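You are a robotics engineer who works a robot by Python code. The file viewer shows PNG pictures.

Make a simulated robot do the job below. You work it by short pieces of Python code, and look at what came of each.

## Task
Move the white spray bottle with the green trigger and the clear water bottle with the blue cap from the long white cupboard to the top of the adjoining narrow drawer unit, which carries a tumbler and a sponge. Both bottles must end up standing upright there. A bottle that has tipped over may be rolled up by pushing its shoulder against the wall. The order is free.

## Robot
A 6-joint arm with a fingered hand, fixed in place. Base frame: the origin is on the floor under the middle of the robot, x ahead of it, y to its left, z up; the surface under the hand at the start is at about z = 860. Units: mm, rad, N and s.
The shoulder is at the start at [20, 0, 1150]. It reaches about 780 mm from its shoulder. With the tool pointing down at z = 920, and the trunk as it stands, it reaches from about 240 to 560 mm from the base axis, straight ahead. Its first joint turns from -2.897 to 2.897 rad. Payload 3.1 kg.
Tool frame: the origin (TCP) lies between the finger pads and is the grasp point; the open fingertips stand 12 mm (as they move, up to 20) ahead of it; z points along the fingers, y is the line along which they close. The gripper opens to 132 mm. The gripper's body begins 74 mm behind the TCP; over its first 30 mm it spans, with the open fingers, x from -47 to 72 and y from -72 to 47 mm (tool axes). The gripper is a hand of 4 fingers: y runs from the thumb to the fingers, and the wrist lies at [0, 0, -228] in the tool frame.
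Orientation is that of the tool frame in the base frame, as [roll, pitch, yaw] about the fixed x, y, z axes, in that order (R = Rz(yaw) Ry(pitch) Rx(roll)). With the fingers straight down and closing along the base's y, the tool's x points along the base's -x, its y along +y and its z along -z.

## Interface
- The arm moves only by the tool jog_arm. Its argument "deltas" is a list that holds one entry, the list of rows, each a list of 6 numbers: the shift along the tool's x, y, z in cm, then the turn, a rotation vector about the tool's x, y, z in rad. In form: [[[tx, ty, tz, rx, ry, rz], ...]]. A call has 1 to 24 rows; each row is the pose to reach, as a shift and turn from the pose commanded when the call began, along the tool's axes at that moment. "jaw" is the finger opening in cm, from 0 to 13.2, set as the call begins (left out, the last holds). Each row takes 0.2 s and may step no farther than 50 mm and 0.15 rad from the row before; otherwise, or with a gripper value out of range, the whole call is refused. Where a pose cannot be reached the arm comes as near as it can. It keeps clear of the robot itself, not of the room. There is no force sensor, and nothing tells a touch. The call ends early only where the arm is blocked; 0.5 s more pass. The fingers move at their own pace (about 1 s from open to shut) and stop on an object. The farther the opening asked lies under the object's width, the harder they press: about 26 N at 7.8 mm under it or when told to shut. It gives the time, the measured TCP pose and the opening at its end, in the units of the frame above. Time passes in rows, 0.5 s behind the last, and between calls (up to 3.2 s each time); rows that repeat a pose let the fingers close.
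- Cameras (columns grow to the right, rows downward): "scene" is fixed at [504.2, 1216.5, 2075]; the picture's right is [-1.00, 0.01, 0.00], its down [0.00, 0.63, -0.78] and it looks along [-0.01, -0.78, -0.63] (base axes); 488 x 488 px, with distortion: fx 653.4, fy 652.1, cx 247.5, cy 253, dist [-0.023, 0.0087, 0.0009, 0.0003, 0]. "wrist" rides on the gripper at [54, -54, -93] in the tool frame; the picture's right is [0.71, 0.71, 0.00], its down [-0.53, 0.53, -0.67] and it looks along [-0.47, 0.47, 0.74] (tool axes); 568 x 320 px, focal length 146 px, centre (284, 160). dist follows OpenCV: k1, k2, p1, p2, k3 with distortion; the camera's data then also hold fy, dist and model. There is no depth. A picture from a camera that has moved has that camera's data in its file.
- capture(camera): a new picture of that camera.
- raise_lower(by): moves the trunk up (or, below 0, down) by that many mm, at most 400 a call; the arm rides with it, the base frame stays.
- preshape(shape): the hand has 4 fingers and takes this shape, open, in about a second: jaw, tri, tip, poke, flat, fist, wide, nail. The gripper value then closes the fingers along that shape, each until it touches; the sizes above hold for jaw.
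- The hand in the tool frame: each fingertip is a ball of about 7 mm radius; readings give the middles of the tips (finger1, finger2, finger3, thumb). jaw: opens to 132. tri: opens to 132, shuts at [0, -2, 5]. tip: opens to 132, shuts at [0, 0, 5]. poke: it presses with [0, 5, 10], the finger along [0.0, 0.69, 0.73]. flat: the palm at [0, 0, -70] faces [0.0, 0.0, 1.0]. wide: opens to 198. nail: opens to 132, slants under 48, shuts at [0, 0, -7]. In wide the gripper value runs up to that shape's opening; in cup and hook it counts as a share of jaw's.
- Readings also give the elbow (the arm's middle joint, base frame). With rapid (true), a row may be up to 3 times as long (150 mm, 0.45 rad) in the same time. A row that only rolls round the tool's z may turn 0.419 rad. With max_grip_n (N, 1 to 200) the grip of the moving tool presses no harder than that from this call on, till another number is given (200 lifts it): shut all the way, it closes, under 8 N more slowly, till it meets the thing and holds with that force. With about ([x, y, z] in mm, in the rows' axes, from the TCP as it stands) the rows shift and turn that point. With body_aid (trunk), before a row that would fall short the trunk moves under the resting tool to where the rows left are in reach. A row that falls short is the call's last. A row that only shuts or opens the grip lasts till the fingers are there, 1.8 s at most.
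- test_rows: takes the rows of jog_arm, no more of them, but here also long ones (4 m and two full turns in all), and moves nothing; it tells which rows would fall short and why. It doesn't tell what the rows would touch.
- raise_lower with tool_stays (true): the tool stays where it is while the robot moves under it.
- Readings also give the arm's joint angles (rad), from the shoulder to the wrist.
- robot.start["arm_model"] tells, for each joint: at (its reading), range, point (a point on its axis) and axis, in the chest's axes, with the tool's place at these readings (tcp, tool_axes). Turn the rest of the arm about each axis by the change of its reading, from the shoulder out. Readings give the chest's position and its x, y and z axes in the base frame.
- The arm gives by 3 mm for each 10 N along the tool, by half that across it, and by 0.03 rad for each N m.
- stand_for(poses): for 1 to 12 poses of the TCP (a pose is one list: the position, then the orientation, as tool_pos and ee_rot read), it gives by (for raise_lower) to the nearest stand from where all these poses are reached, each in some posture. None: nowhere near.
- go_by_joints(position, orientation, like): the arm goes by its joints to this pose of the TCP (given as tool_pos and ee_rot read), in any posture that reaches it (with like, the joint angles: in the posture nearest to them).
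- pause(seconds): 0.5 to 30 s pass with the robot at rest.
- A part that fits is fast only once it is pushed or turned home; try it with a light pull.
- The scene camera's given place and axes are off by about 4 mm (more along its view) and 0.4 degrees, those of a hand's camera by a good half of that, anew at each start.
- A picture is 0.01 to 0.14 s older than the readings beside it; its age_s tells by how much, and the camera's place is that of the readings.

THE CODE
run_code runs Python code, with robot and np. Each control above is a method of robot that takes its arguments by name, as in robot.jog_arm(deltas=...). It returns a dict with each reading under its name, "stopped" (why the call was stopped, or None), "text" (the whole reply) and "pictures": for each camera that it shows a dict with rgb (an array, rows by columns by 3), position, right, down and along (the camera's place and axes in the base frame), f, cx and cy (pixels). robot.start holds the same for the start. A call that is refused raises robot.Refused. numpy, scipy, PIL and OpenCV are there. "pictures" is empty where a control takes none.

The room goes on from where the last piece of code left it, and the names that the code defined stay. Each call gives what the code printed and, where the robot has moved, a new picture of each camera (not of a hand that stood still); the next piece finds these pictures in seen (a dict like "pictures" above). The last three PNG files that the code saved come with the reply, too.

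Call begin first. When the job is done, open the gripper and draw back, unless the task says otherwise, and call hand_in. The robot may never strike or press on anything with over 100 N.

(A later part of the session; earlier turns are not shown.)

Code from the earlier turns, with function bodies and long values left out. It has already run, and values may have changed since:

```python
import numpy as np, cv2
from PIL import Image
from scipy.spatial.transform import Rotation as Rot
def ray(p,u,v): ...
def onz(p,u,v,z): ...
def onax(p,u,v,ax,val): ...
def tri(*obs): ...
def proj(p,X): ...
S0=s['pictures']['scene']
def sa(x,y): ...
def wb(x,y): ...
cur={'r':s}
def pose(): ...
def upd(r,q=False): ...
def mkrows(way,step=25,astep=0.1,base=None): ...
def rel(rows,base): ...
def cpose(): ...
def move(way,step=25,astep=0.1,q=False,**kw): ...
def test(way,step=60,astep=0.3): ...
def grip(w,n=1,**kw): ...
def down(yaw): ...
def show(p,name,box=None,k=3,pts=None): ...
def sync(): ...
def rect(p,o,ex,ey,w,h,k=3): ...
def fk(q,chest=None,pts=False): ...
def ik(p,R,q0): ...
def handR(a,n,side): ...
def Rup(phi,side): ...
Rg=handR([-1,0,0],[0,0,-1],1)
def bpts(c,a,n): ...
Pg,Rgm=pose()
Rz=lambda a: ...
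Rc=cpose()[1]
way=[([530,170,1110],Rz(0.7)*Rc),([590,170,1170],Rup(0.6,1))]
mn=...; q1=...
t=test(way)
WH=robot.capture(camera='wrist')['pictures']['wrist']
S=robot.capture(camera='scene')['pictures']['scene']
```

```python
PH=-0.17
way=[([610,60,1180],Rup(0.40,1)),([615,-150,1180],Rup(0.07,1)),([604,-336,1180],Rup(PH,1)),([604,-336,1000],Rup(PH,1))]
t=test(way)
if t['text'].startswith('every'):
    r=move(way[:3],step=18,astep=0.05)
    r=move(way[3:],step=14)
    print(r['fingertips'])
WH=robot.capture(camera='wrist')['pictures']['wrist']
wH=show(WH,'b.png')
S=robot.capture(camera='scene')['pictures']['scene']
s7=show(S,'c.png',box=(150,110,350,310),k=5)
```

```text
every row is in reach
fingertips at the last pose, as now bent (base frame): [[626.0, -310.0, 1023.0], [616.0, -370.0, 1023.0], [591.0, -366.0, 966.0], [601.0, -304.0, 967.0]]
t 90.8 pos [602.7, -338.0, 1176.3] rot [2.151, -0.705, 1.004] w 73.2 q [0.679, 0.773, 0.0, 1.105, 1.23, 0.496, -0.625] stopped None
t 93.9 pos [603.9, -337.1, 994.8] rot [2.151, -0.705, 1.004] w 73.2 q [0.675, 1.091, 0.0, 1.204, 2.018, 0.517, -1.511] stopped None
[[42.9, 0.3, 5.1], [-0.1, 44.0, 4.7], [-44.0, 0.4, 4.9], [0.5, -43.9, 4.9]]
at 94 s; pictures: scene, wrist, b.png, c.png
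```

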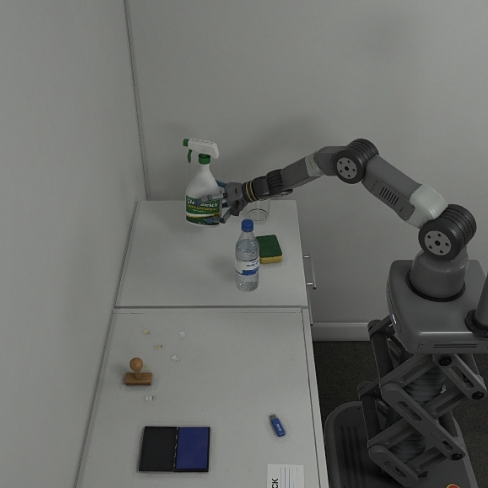

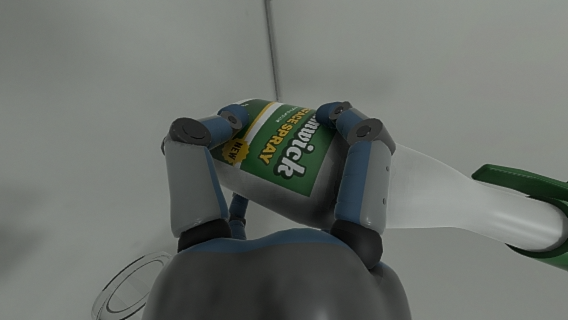

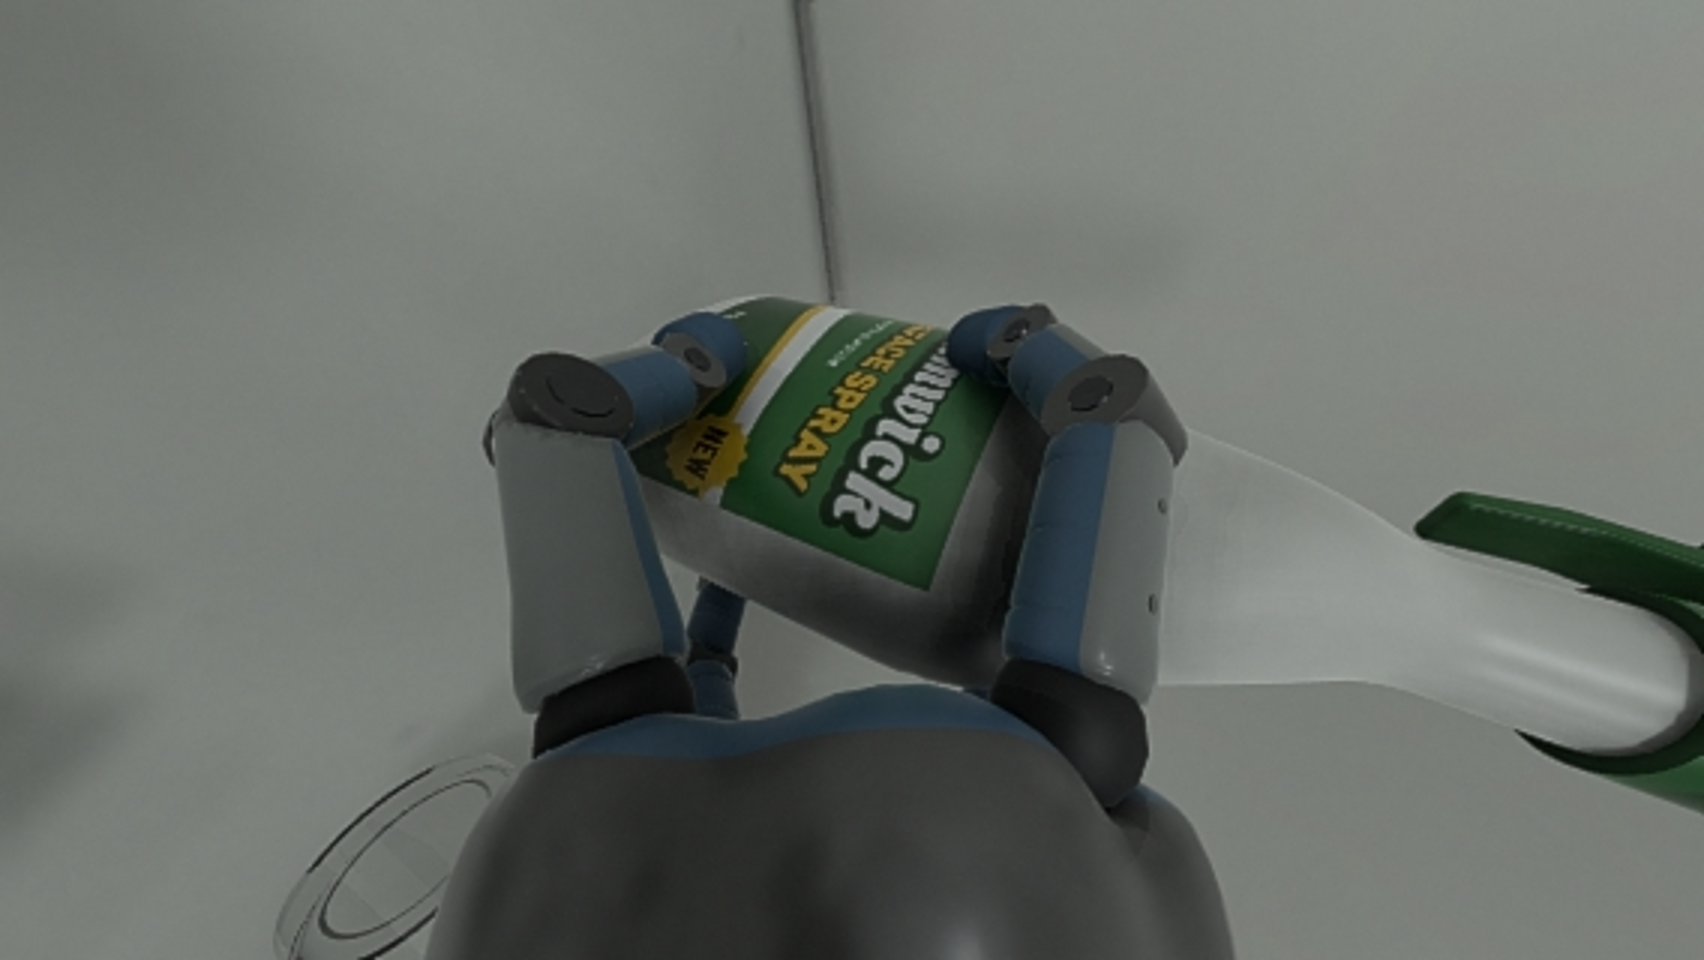

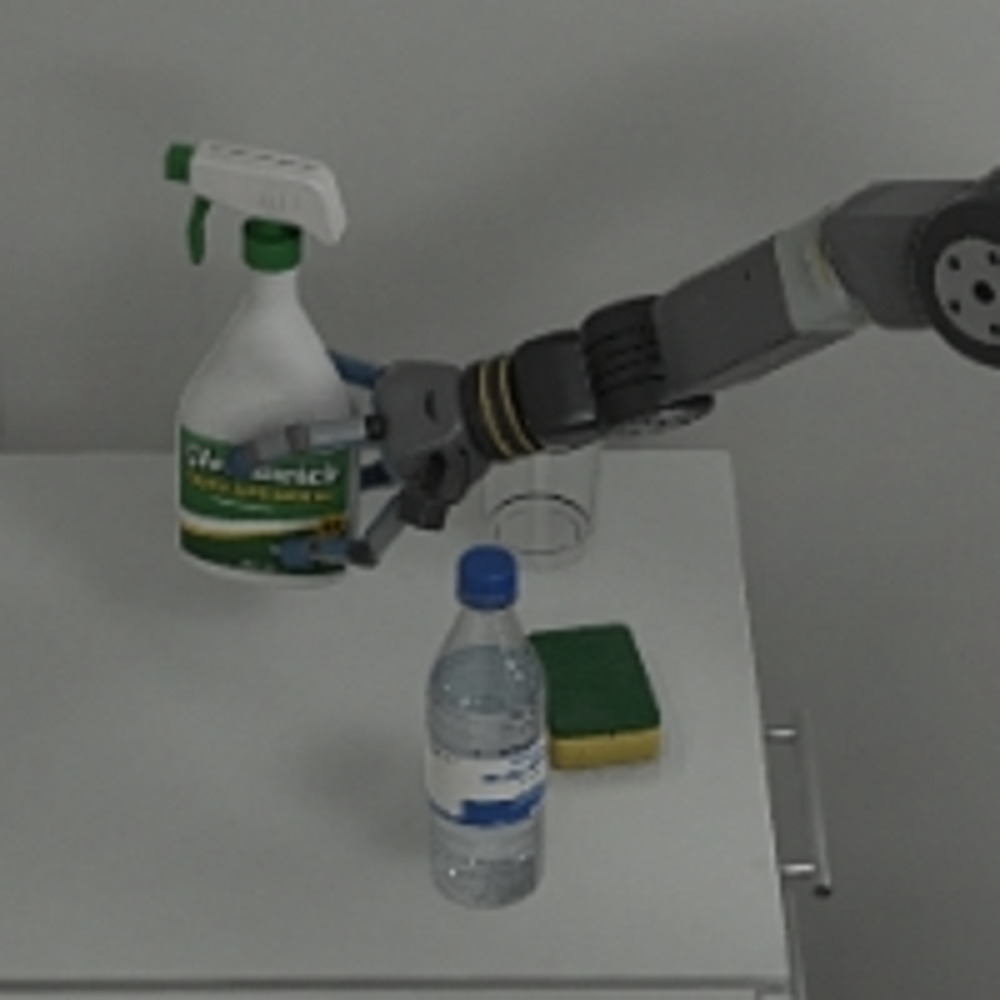

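```python
at=Rgm.inv().apply([-1,0,0])
aw=pose()[1].apply(at);print('axis',aw)
corr=Rot.from_rotvec(np.cross(aw,[0,0,1]))
Rp=corr*cpose()[1]
r=move([([604,-336,945],Rp)],step=8)
print('axis',pose()[1].apply(at))
S=robot.capture(camera='scene')['pictures']['scene']
s7=show(S,'a.png',box=(160,130,300,290),k=6)
for z in [940,936,933,930,928,926]:
    r=move([([604,-336,z],Rp)],step=2.5,q=True)
    print(z,r['tool_pos'],round(r['tool_pos'][2]-z,1),pose()[1].apply(at),r['gripper_width'])
    if r['tool_pos'][2]-z>0.5: break
WH=robot.capture(camera='wrist')['pictures']['wrist']
wH=show(WH,'b.png')
S=robot.capture(camera='scene')['pictures']['scene']
s7=show(S,'c.png',box=(160,130,300,290),k=6)
```

```text
axis [-0.011 -0.007  1.   ]
t 95.8 pos [604.8, -337.2, 942.7] rot [2.159, -0.696, 1.001] w 73.2 q [0.674, 1.232, 0.0, 1.131, 2.114, 0.539, -1.628] stopped None
axis [-0.001 -0.003  1.   ]
940 [603.5, -337.6, 936.0] -4.0 [-0.    -0.002  1.   ] 73.2
936 [604.5, -337.4, 933.4] -2.6 [ 0.001 -0.003  1.   ] 73.2
933 [604.3, -337.2, 930.0] -3.0 [-0.    -0.002  1.   ] 73.2
930 [605.2, -336.1, 926.5] -3.5 [ 0.    -0.004  1.   ] 73.2
928 [604.4, -335.5, 925.8] -2.2 [-0.001 -0.003  1.   ] 73.2
926 [604.0, -336.9, 924.2] -1.8 [ 0.    -0.004  1.   ] 73.2
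at 101 s; pictures: scene, wrist, a.png, b.png, c.png
```

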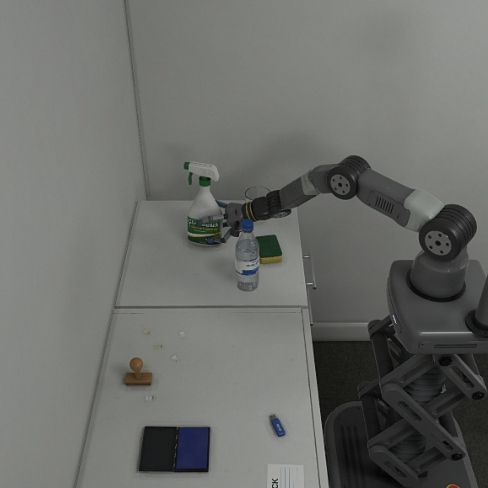

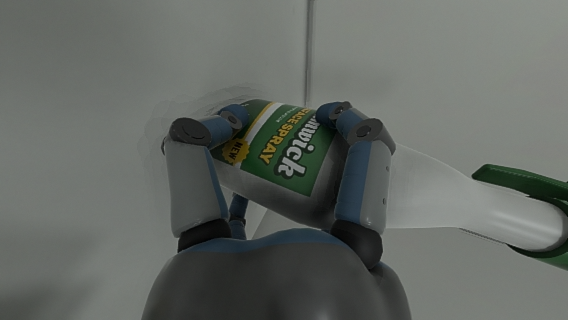

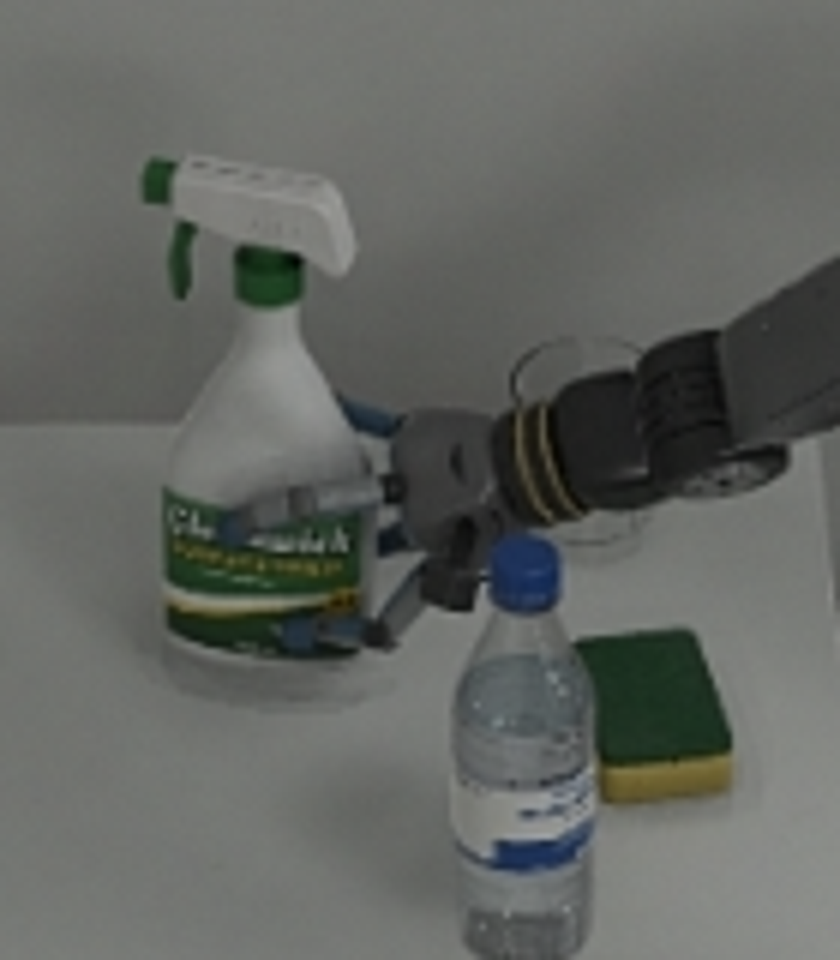

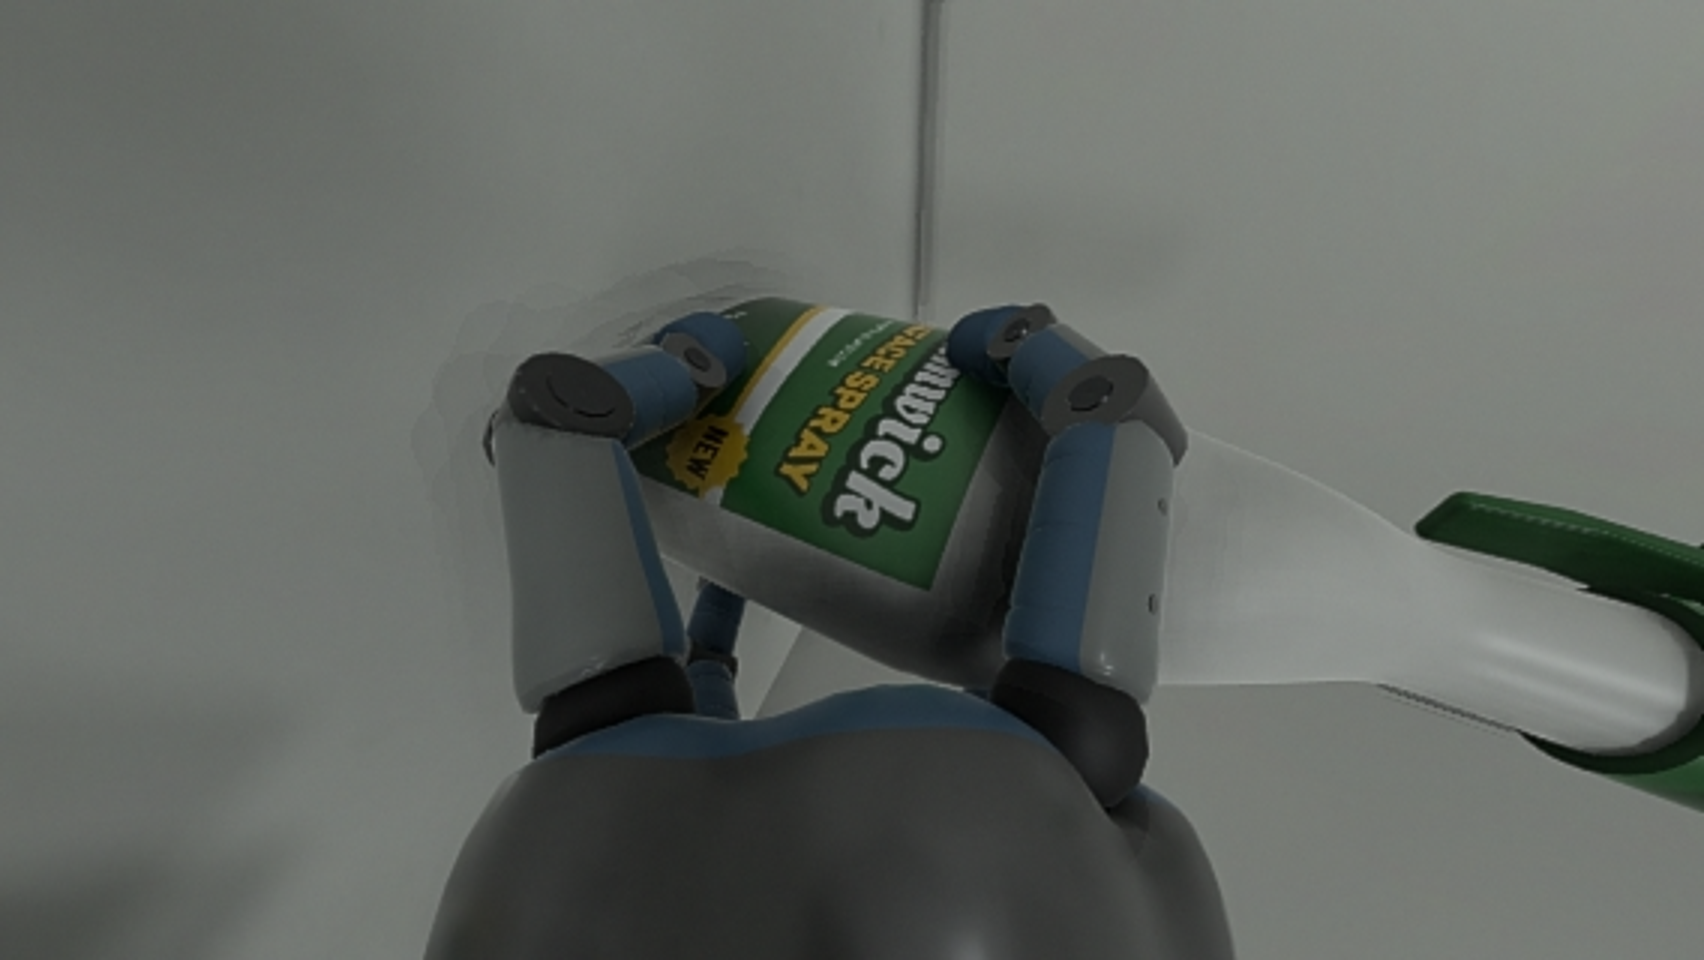

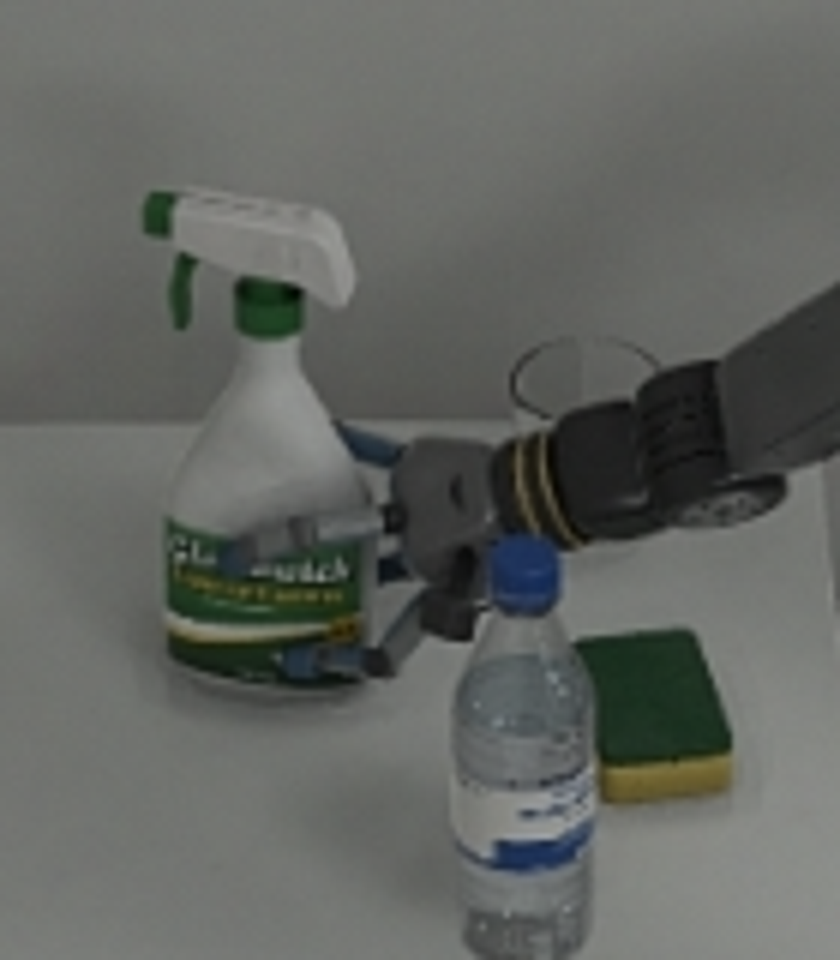

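```python
ref=WH['rgb'].astype(float)
def slip(W):
    a=cv2.cvtColor(ref[115:185,255:315].astype(np.float32),cv2.COLOR_RGB2GRAY);b=cv2.cvtColor(W['rgb'][115:185,255:315].astype(np.float32),cv2.COLOR_RGB2GRAY)
    return np.round(cv2.phaseCorrelate(a,b,cv2.createHanningWindow(a.shape[::-1],cv2.CV_32F))[0],2)
for z in [924,922,920,918,916]:
    r=move([([604,-336,z],Rp)],step=2.5,q=True)
    W=robot.capture(camera='wrist')['pictures']['wrist']
    print(z,r['tool_pos'],round(r['tool_pos'][2]-z,1),pose()[1].apply(at),r['gripper_width'],slip(W))
    if r['tool_pos'][2]-z>0.8: break
wH=show(W,'b.png')
S=robot.capture(camera='scene')['pictures']['scene']
s7=show(S,'c.png',box=(160,130,300,290),k=6)
```

```text
924 [604.0, -336.8, 923.8] -0.2 [ 0.    -0.004  1.   ] 73.2 [0.73 0.01]
922 [603.0, -337.2, 923.3] 1.3 [ 0.002 -0.002  1.   ] 73.2 [1.17 0.18]
at 102 s; pictures: scene, wrist, b.png, c.png
```

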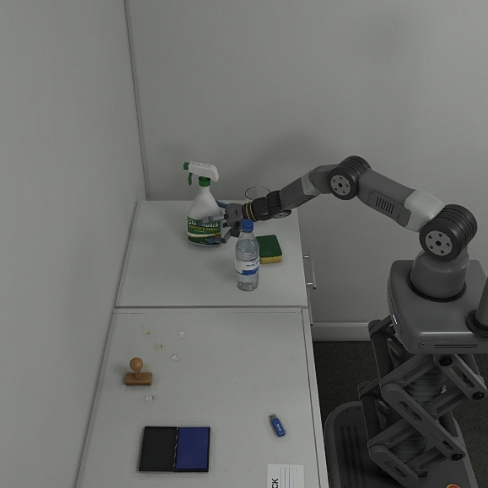

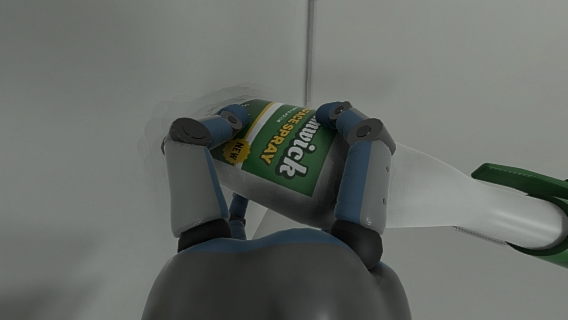

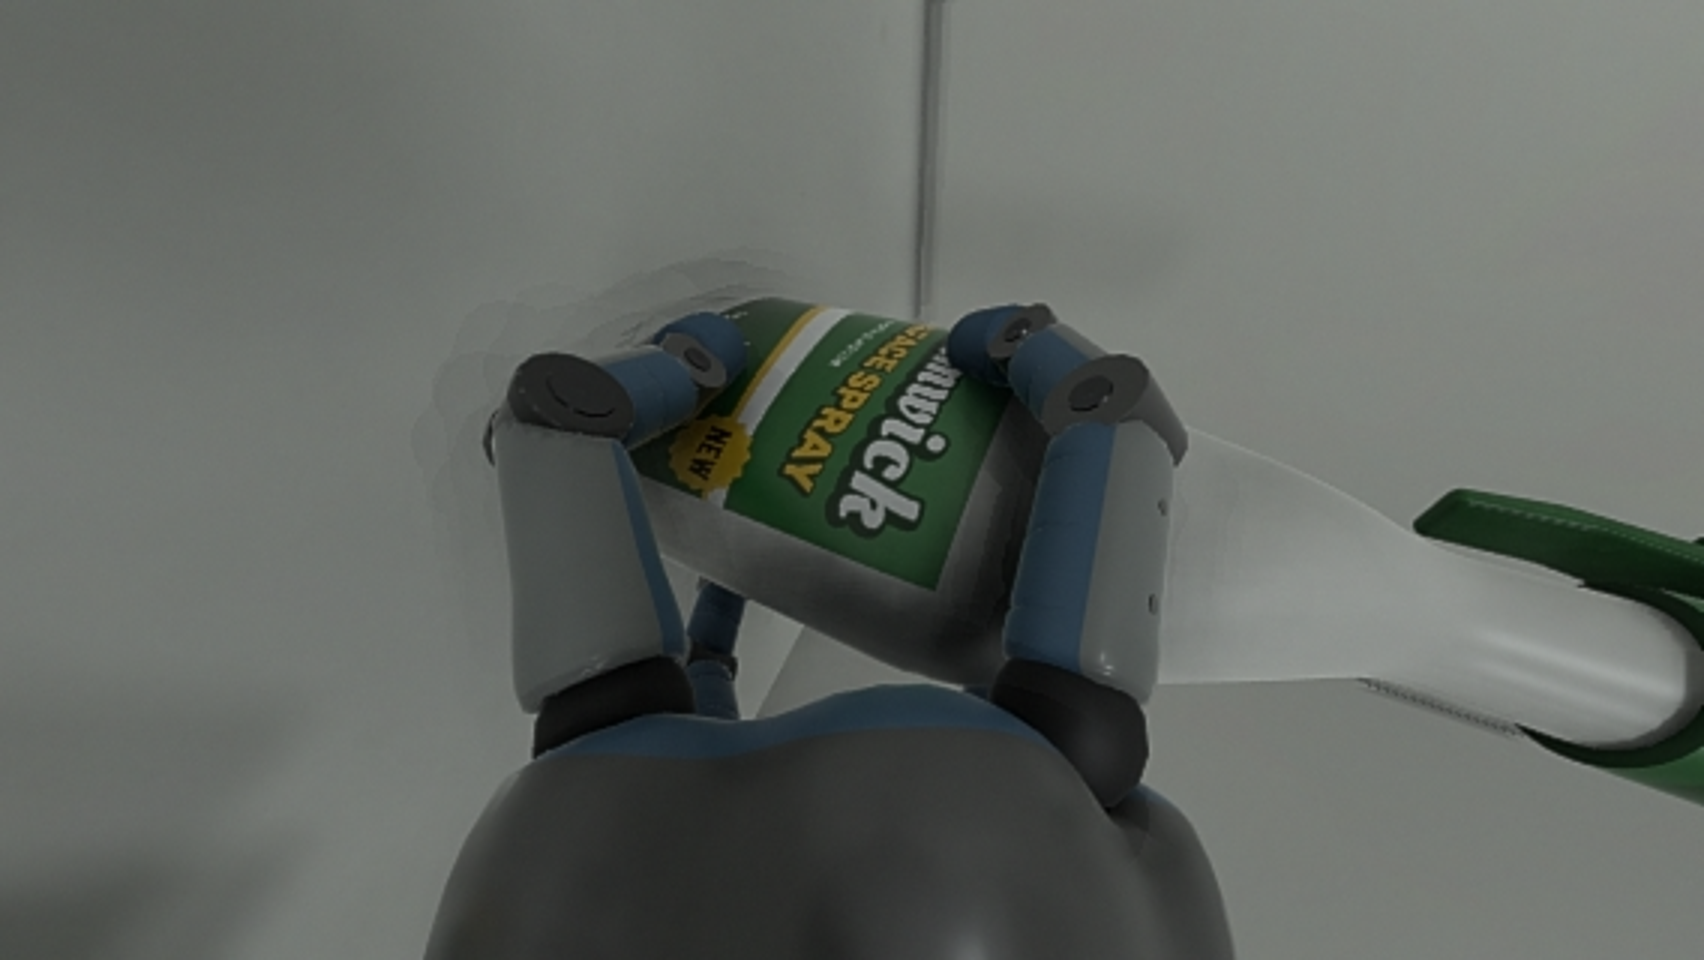

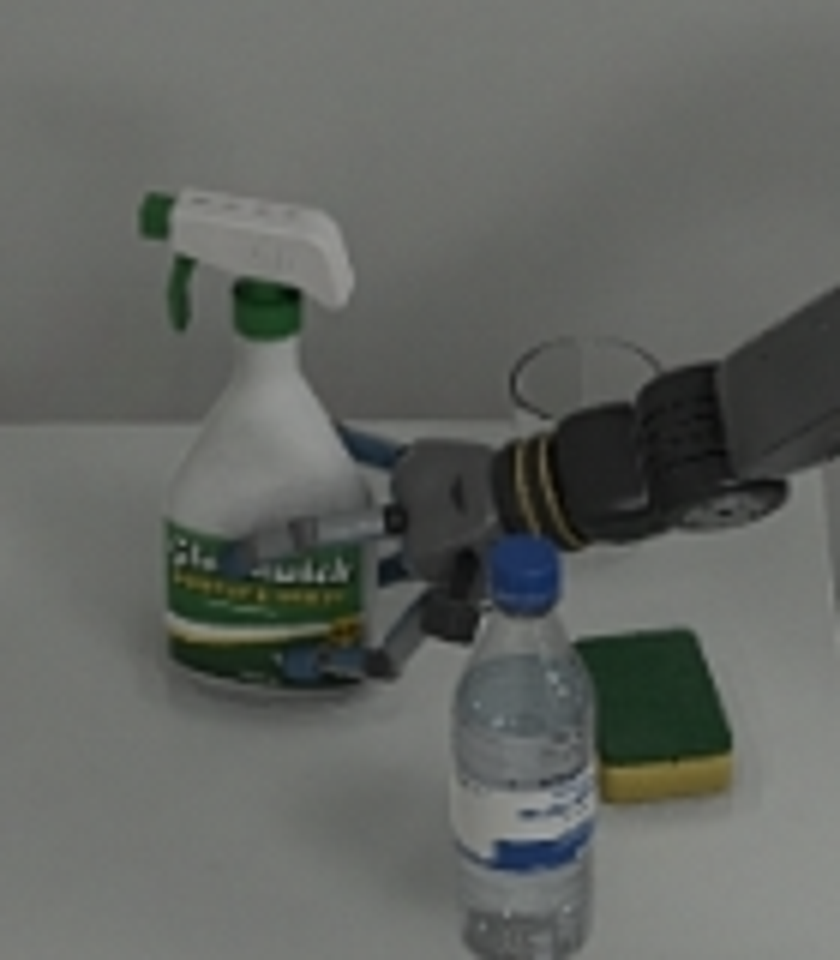

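```python
r=move([([604,-336,923.5],Rp)],step=2.5)
r=grip(78,3)
r=grip(90,3)
r=grip(112,4)
W=robot.capture(camera='wrist')['pictures']['wrist']
wH=show(W,'b.png')
S=robot.capture(camera='scene')['pictures']['scene']
s7=show(S,'c.png',box=(160,130,300,290),k=6)
```

```text
t 103.1 pos [603.1, -337.3, 923.4] rot [2.166, -0.693, 0.993] w 73.2 q [0.67, 1.29, 0.0, 1.08, 2.121, 0.536, -1.637] stopped None
t 104.4 pos [603.7, -336.1, 922.0] rot [2.158, -0.696, 1.002] w 79.6 q [0.672, 1.302, 0.0, 1.075, 2.136, 0.546, -1.653] stopped None
[[46.3, 0.6, 4.4], [-0.1, 46.5, 5.8], [-46.7, -0.5, 4.3], [0.0, -45.7, 5.2]]
t 105.6 pos [603.6, -336.3, 921.5] rot [2.154, -0.697, 1.002] w 90.0 q [0.672, 1.302, 0.0, 1.075, 2.14, 0.548, -1.656] stopped None
[[51.2, 0.1, 4.3], [0.1, 51.5, 4.7], [-51.8, -0.1, 5.2], [0.0, -52.6, 4.8]]
t 107.2 pos [603.6, -336.3, 921.5] rot [2.154, -0.697, 1.002] w 109.0 q [0.672, 1.302, 0.0, 1.075, 2.14, 0.548, -1.656] stopped None
[[62.0, 0.3, 5.8], [-0.1, 62.4, 4.7], [-62.8, 0.8, 6.3], [0.0, -62.0, 5.2]]
at 107 s; pictures: scene, wrist, b.png, c.png
```

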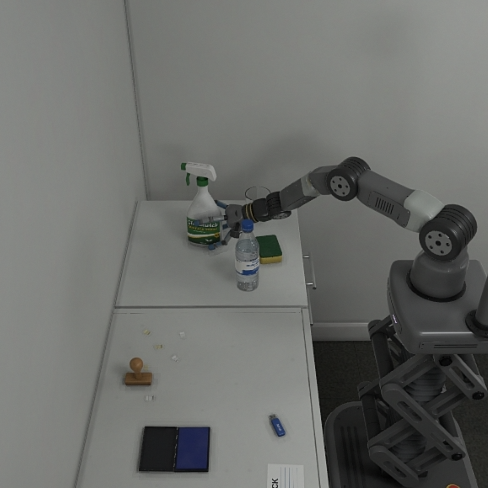

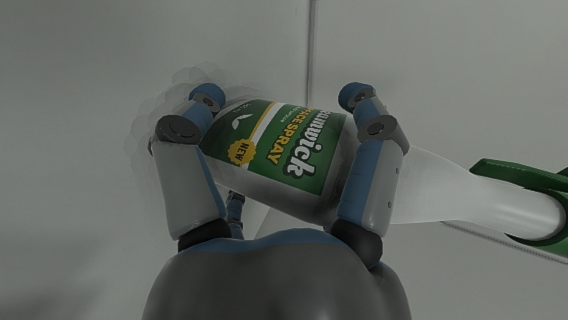

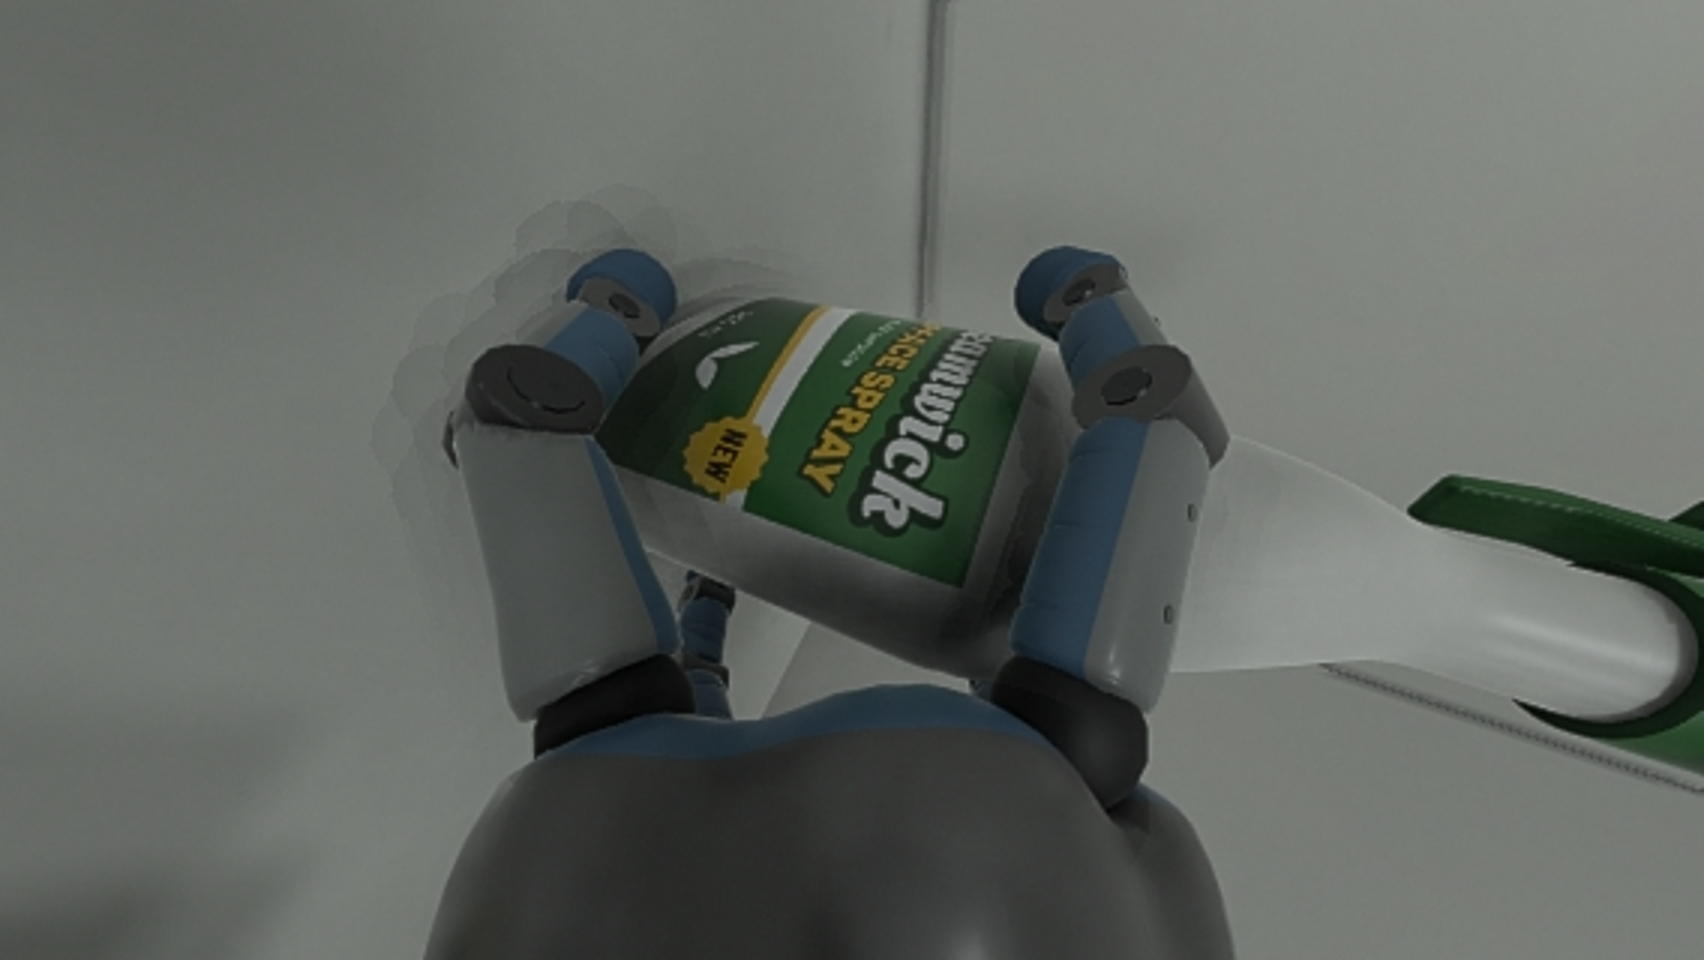

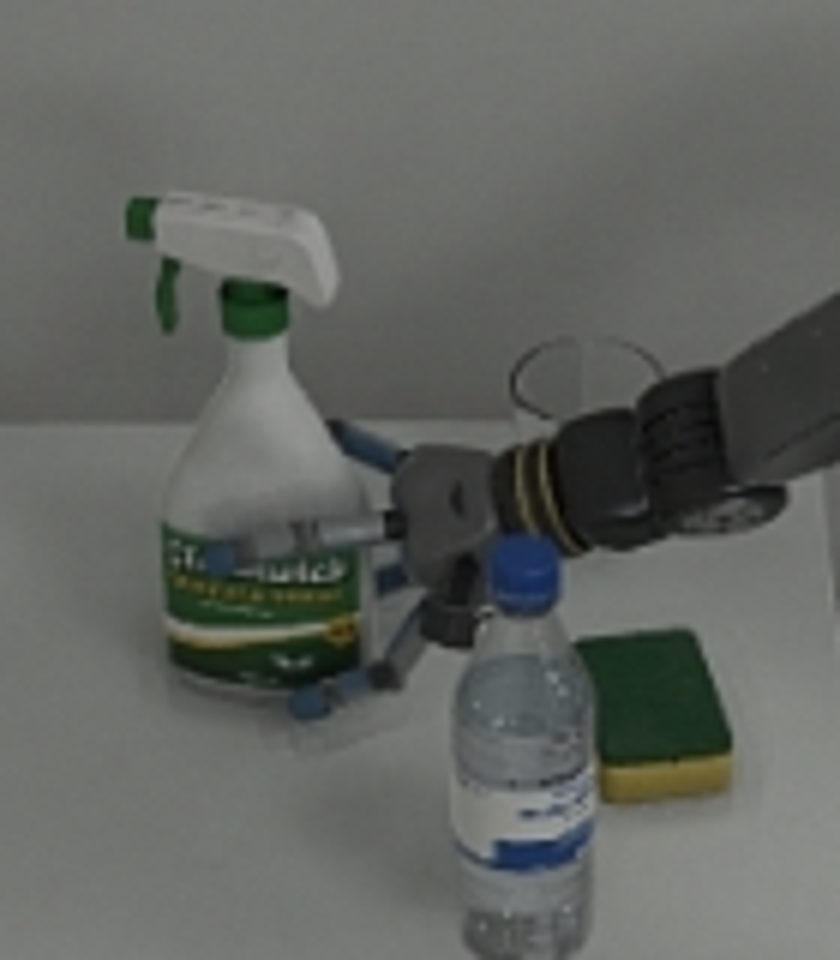

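```python
p0,R0=cpose();zp=R0.apply([0,0,1])
way=[(p0-60*zp,R0),(p0-115*zp+[0,-5,15],R0),([480,-320,1100],R0),([470,-320,1200],R0)]
q1=np.array(cur['r']['joint angles'])
for p,R in mkrows(way,45,0.15,cpose()):
    q1,e=ik(p,R,q1);print(p.round(),q1,round(e,3))
t=test(way)
if t['text'].startswith('every'):
    r=move(way[:2],step=9)
W=robot.capture(camera='wrist')['pictures']['wrist']
wH=show(W,'b.png')
S=robot.capture(camera='scene')['pictures']['scene']
s7=show(S,'c.png',box=(160,130,320,300),k=6)
```

```text
[ 577. -331.  936.] [ 0.691  1.173  0.     1.298  2.231  0.599 -1.792] 0.0
[ 551. -327.  949.] [ 0.722  1.071  0.     1.472  2.269  0.659 -1.869] 0.0
[ 526. -325.  969.] [ 0.757  0.969  0.     1.61   2.258  0.697 -1.893] 0.0
[ 502. -323.  988.] [ 0.796  0.871  0.     1.732  2.232  0.727 -1.902] 0.0
[ 495. -322. 1025.] [ 0.807  0.754  0.     1.785  2.158  0.694 -1.816] 0.0
[ 487. -321. 1063.] [ 0.819  0.642  0.     1.818  2.06   0.66  -1.704] 0.0
[ 480. -320. 1100.] [ 0.831  0.538  0.     1.832  1.938  0.63  -1.562] 0.0
[ 477. -320. 1133.] [ 0.837  0.46   0.     1.815  1.804  0.606 -1.403] 0.0
[ 473. -320. 1167.] [ 0.843  0.393  0.     1.782  1.654  0.596 -1.226] 0.0
[ 470. -320. 1200.] [ 0.85   0.335  0.     1.735  1.497  0.601 -1.04 ] 0.0
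every row is in reach
fingertips at the last pose, as now bent (base frame): [[499.0, -283.0, 1234.0], [485.0, -369.0, 1234.0], [449.0, -363.0, 1154.0], [463.0, -277.0, 1154.0]]
t 111.2 pos [503.7, -324.9, 983.9] rot [2.158, -0.698, 1.002] w 109.0 q [0.806, 0.89, 0.0, 1.714, 2.215, 0.745, -1.885] stopped None
at 111 s; pictures: scene, wrist, b.png, c.png
```

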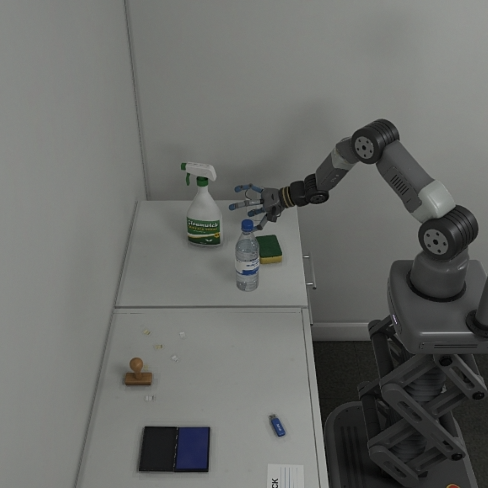

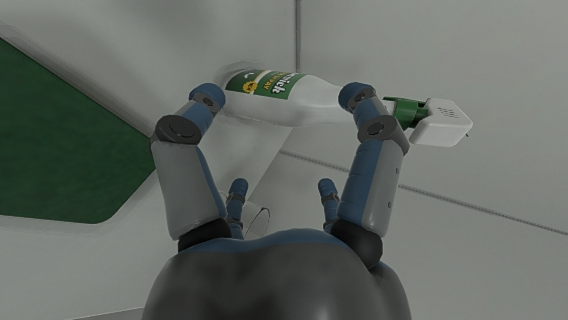

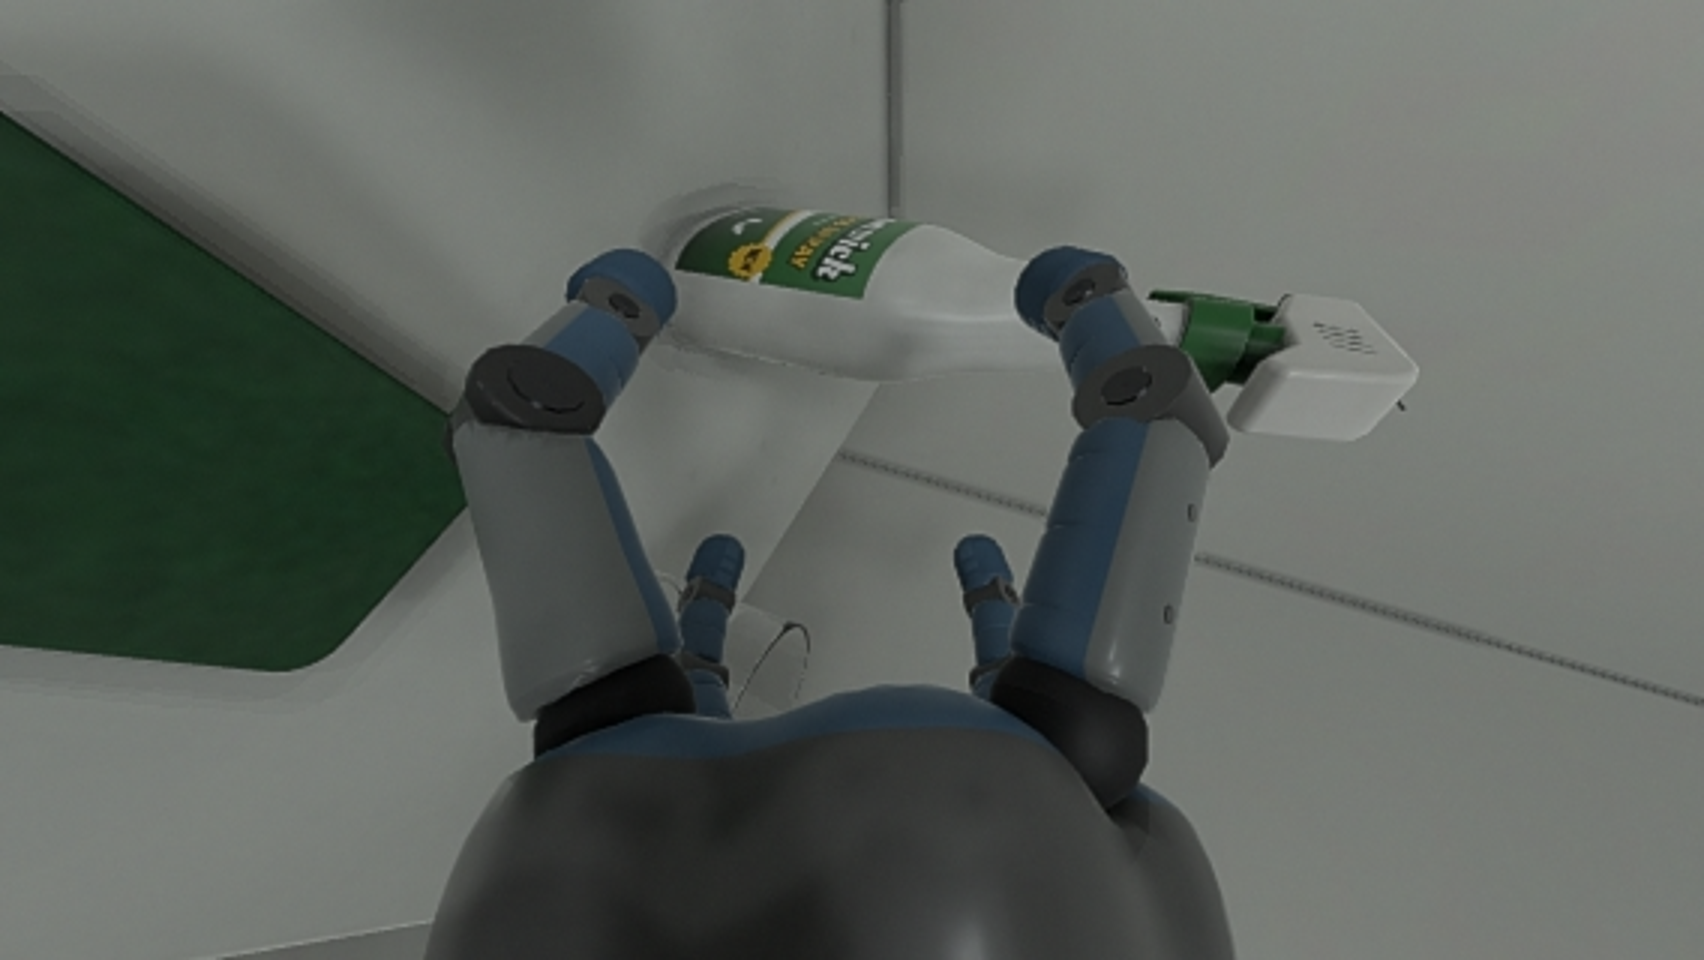

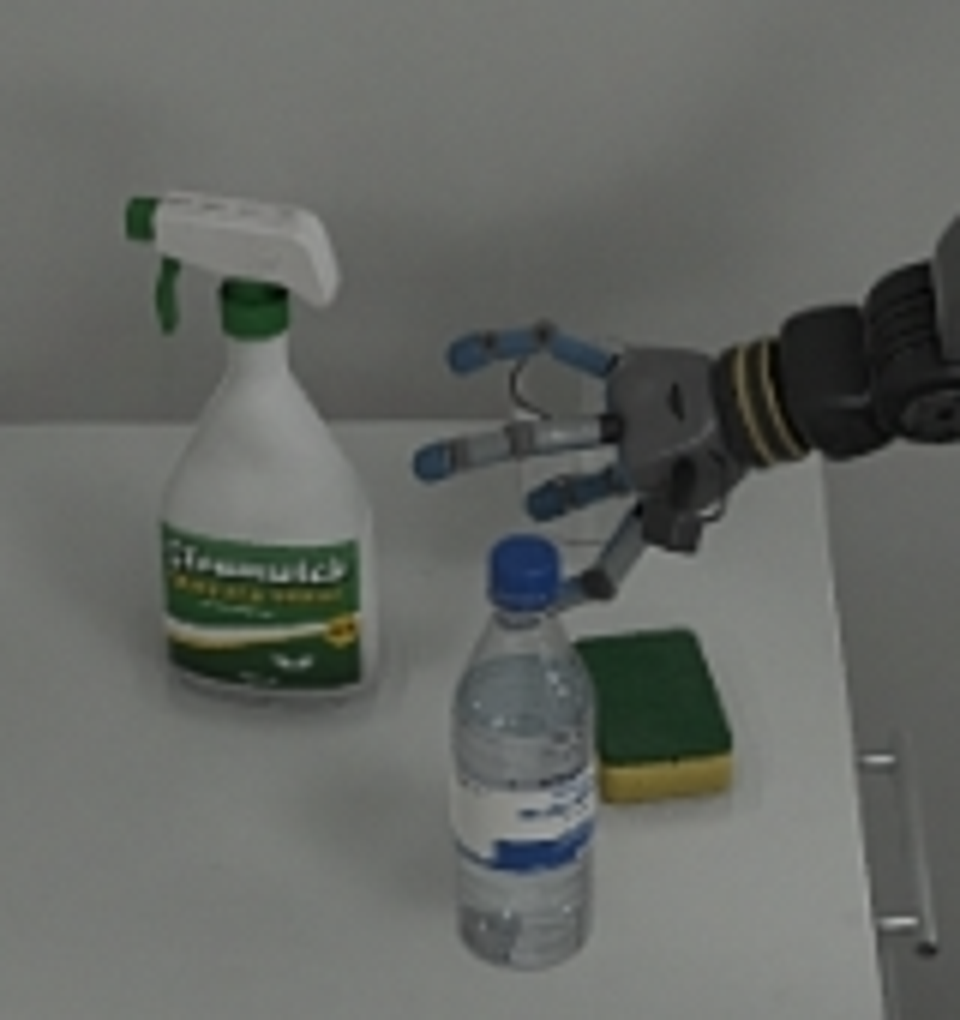

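```python
r=move([([480,-320,1100],R0),([460,-320,1250],R0)],step=18)
r=grip(132,3)
r=robot.pause(seconds=3)
S=robot.capture(camera='scene')['pictures']['scene']
a=np.array(Image.fromarray(S0['rgb']).crop((100,140,340,488)).resize((840,1218),Image.BICUBIC))
b=np.array(Image.fromarray(S['rgb']).crop((100,140,340,488)).resize((840,1218),Image.BICUBIC))
Image.fromarray(np.hstack([a,b])).save('c.png')
W=robot.capture(camera='wrist')['pictures']['wrist']
wH=show(W,'b.png')
```

```text
t 115.0 pos [459.5, -322.5, 1246.1] rot [2.155, -0.696, 1.001] w 109.0 q [0.888, 0.272, 0.0, 1.653, 1.307, 0.668, -0.81] stopped None
t 116.2 pos [459.5, -322.5, 1246.0] rot [2.155, -0.696, 1.003] w 131.1 q [0.888, 0.272, 0.0, 1.653, 1.309, 0.668, -0.812] stopped None
[[72.5, 1.0, 5.5], [0.3, 71.8, 5.1], [-72.8, 0.3, 5.1], [-0.7, -72.9, 4.8]]
at 119 s; pictures: scene, wrist, c.png, b.png
```

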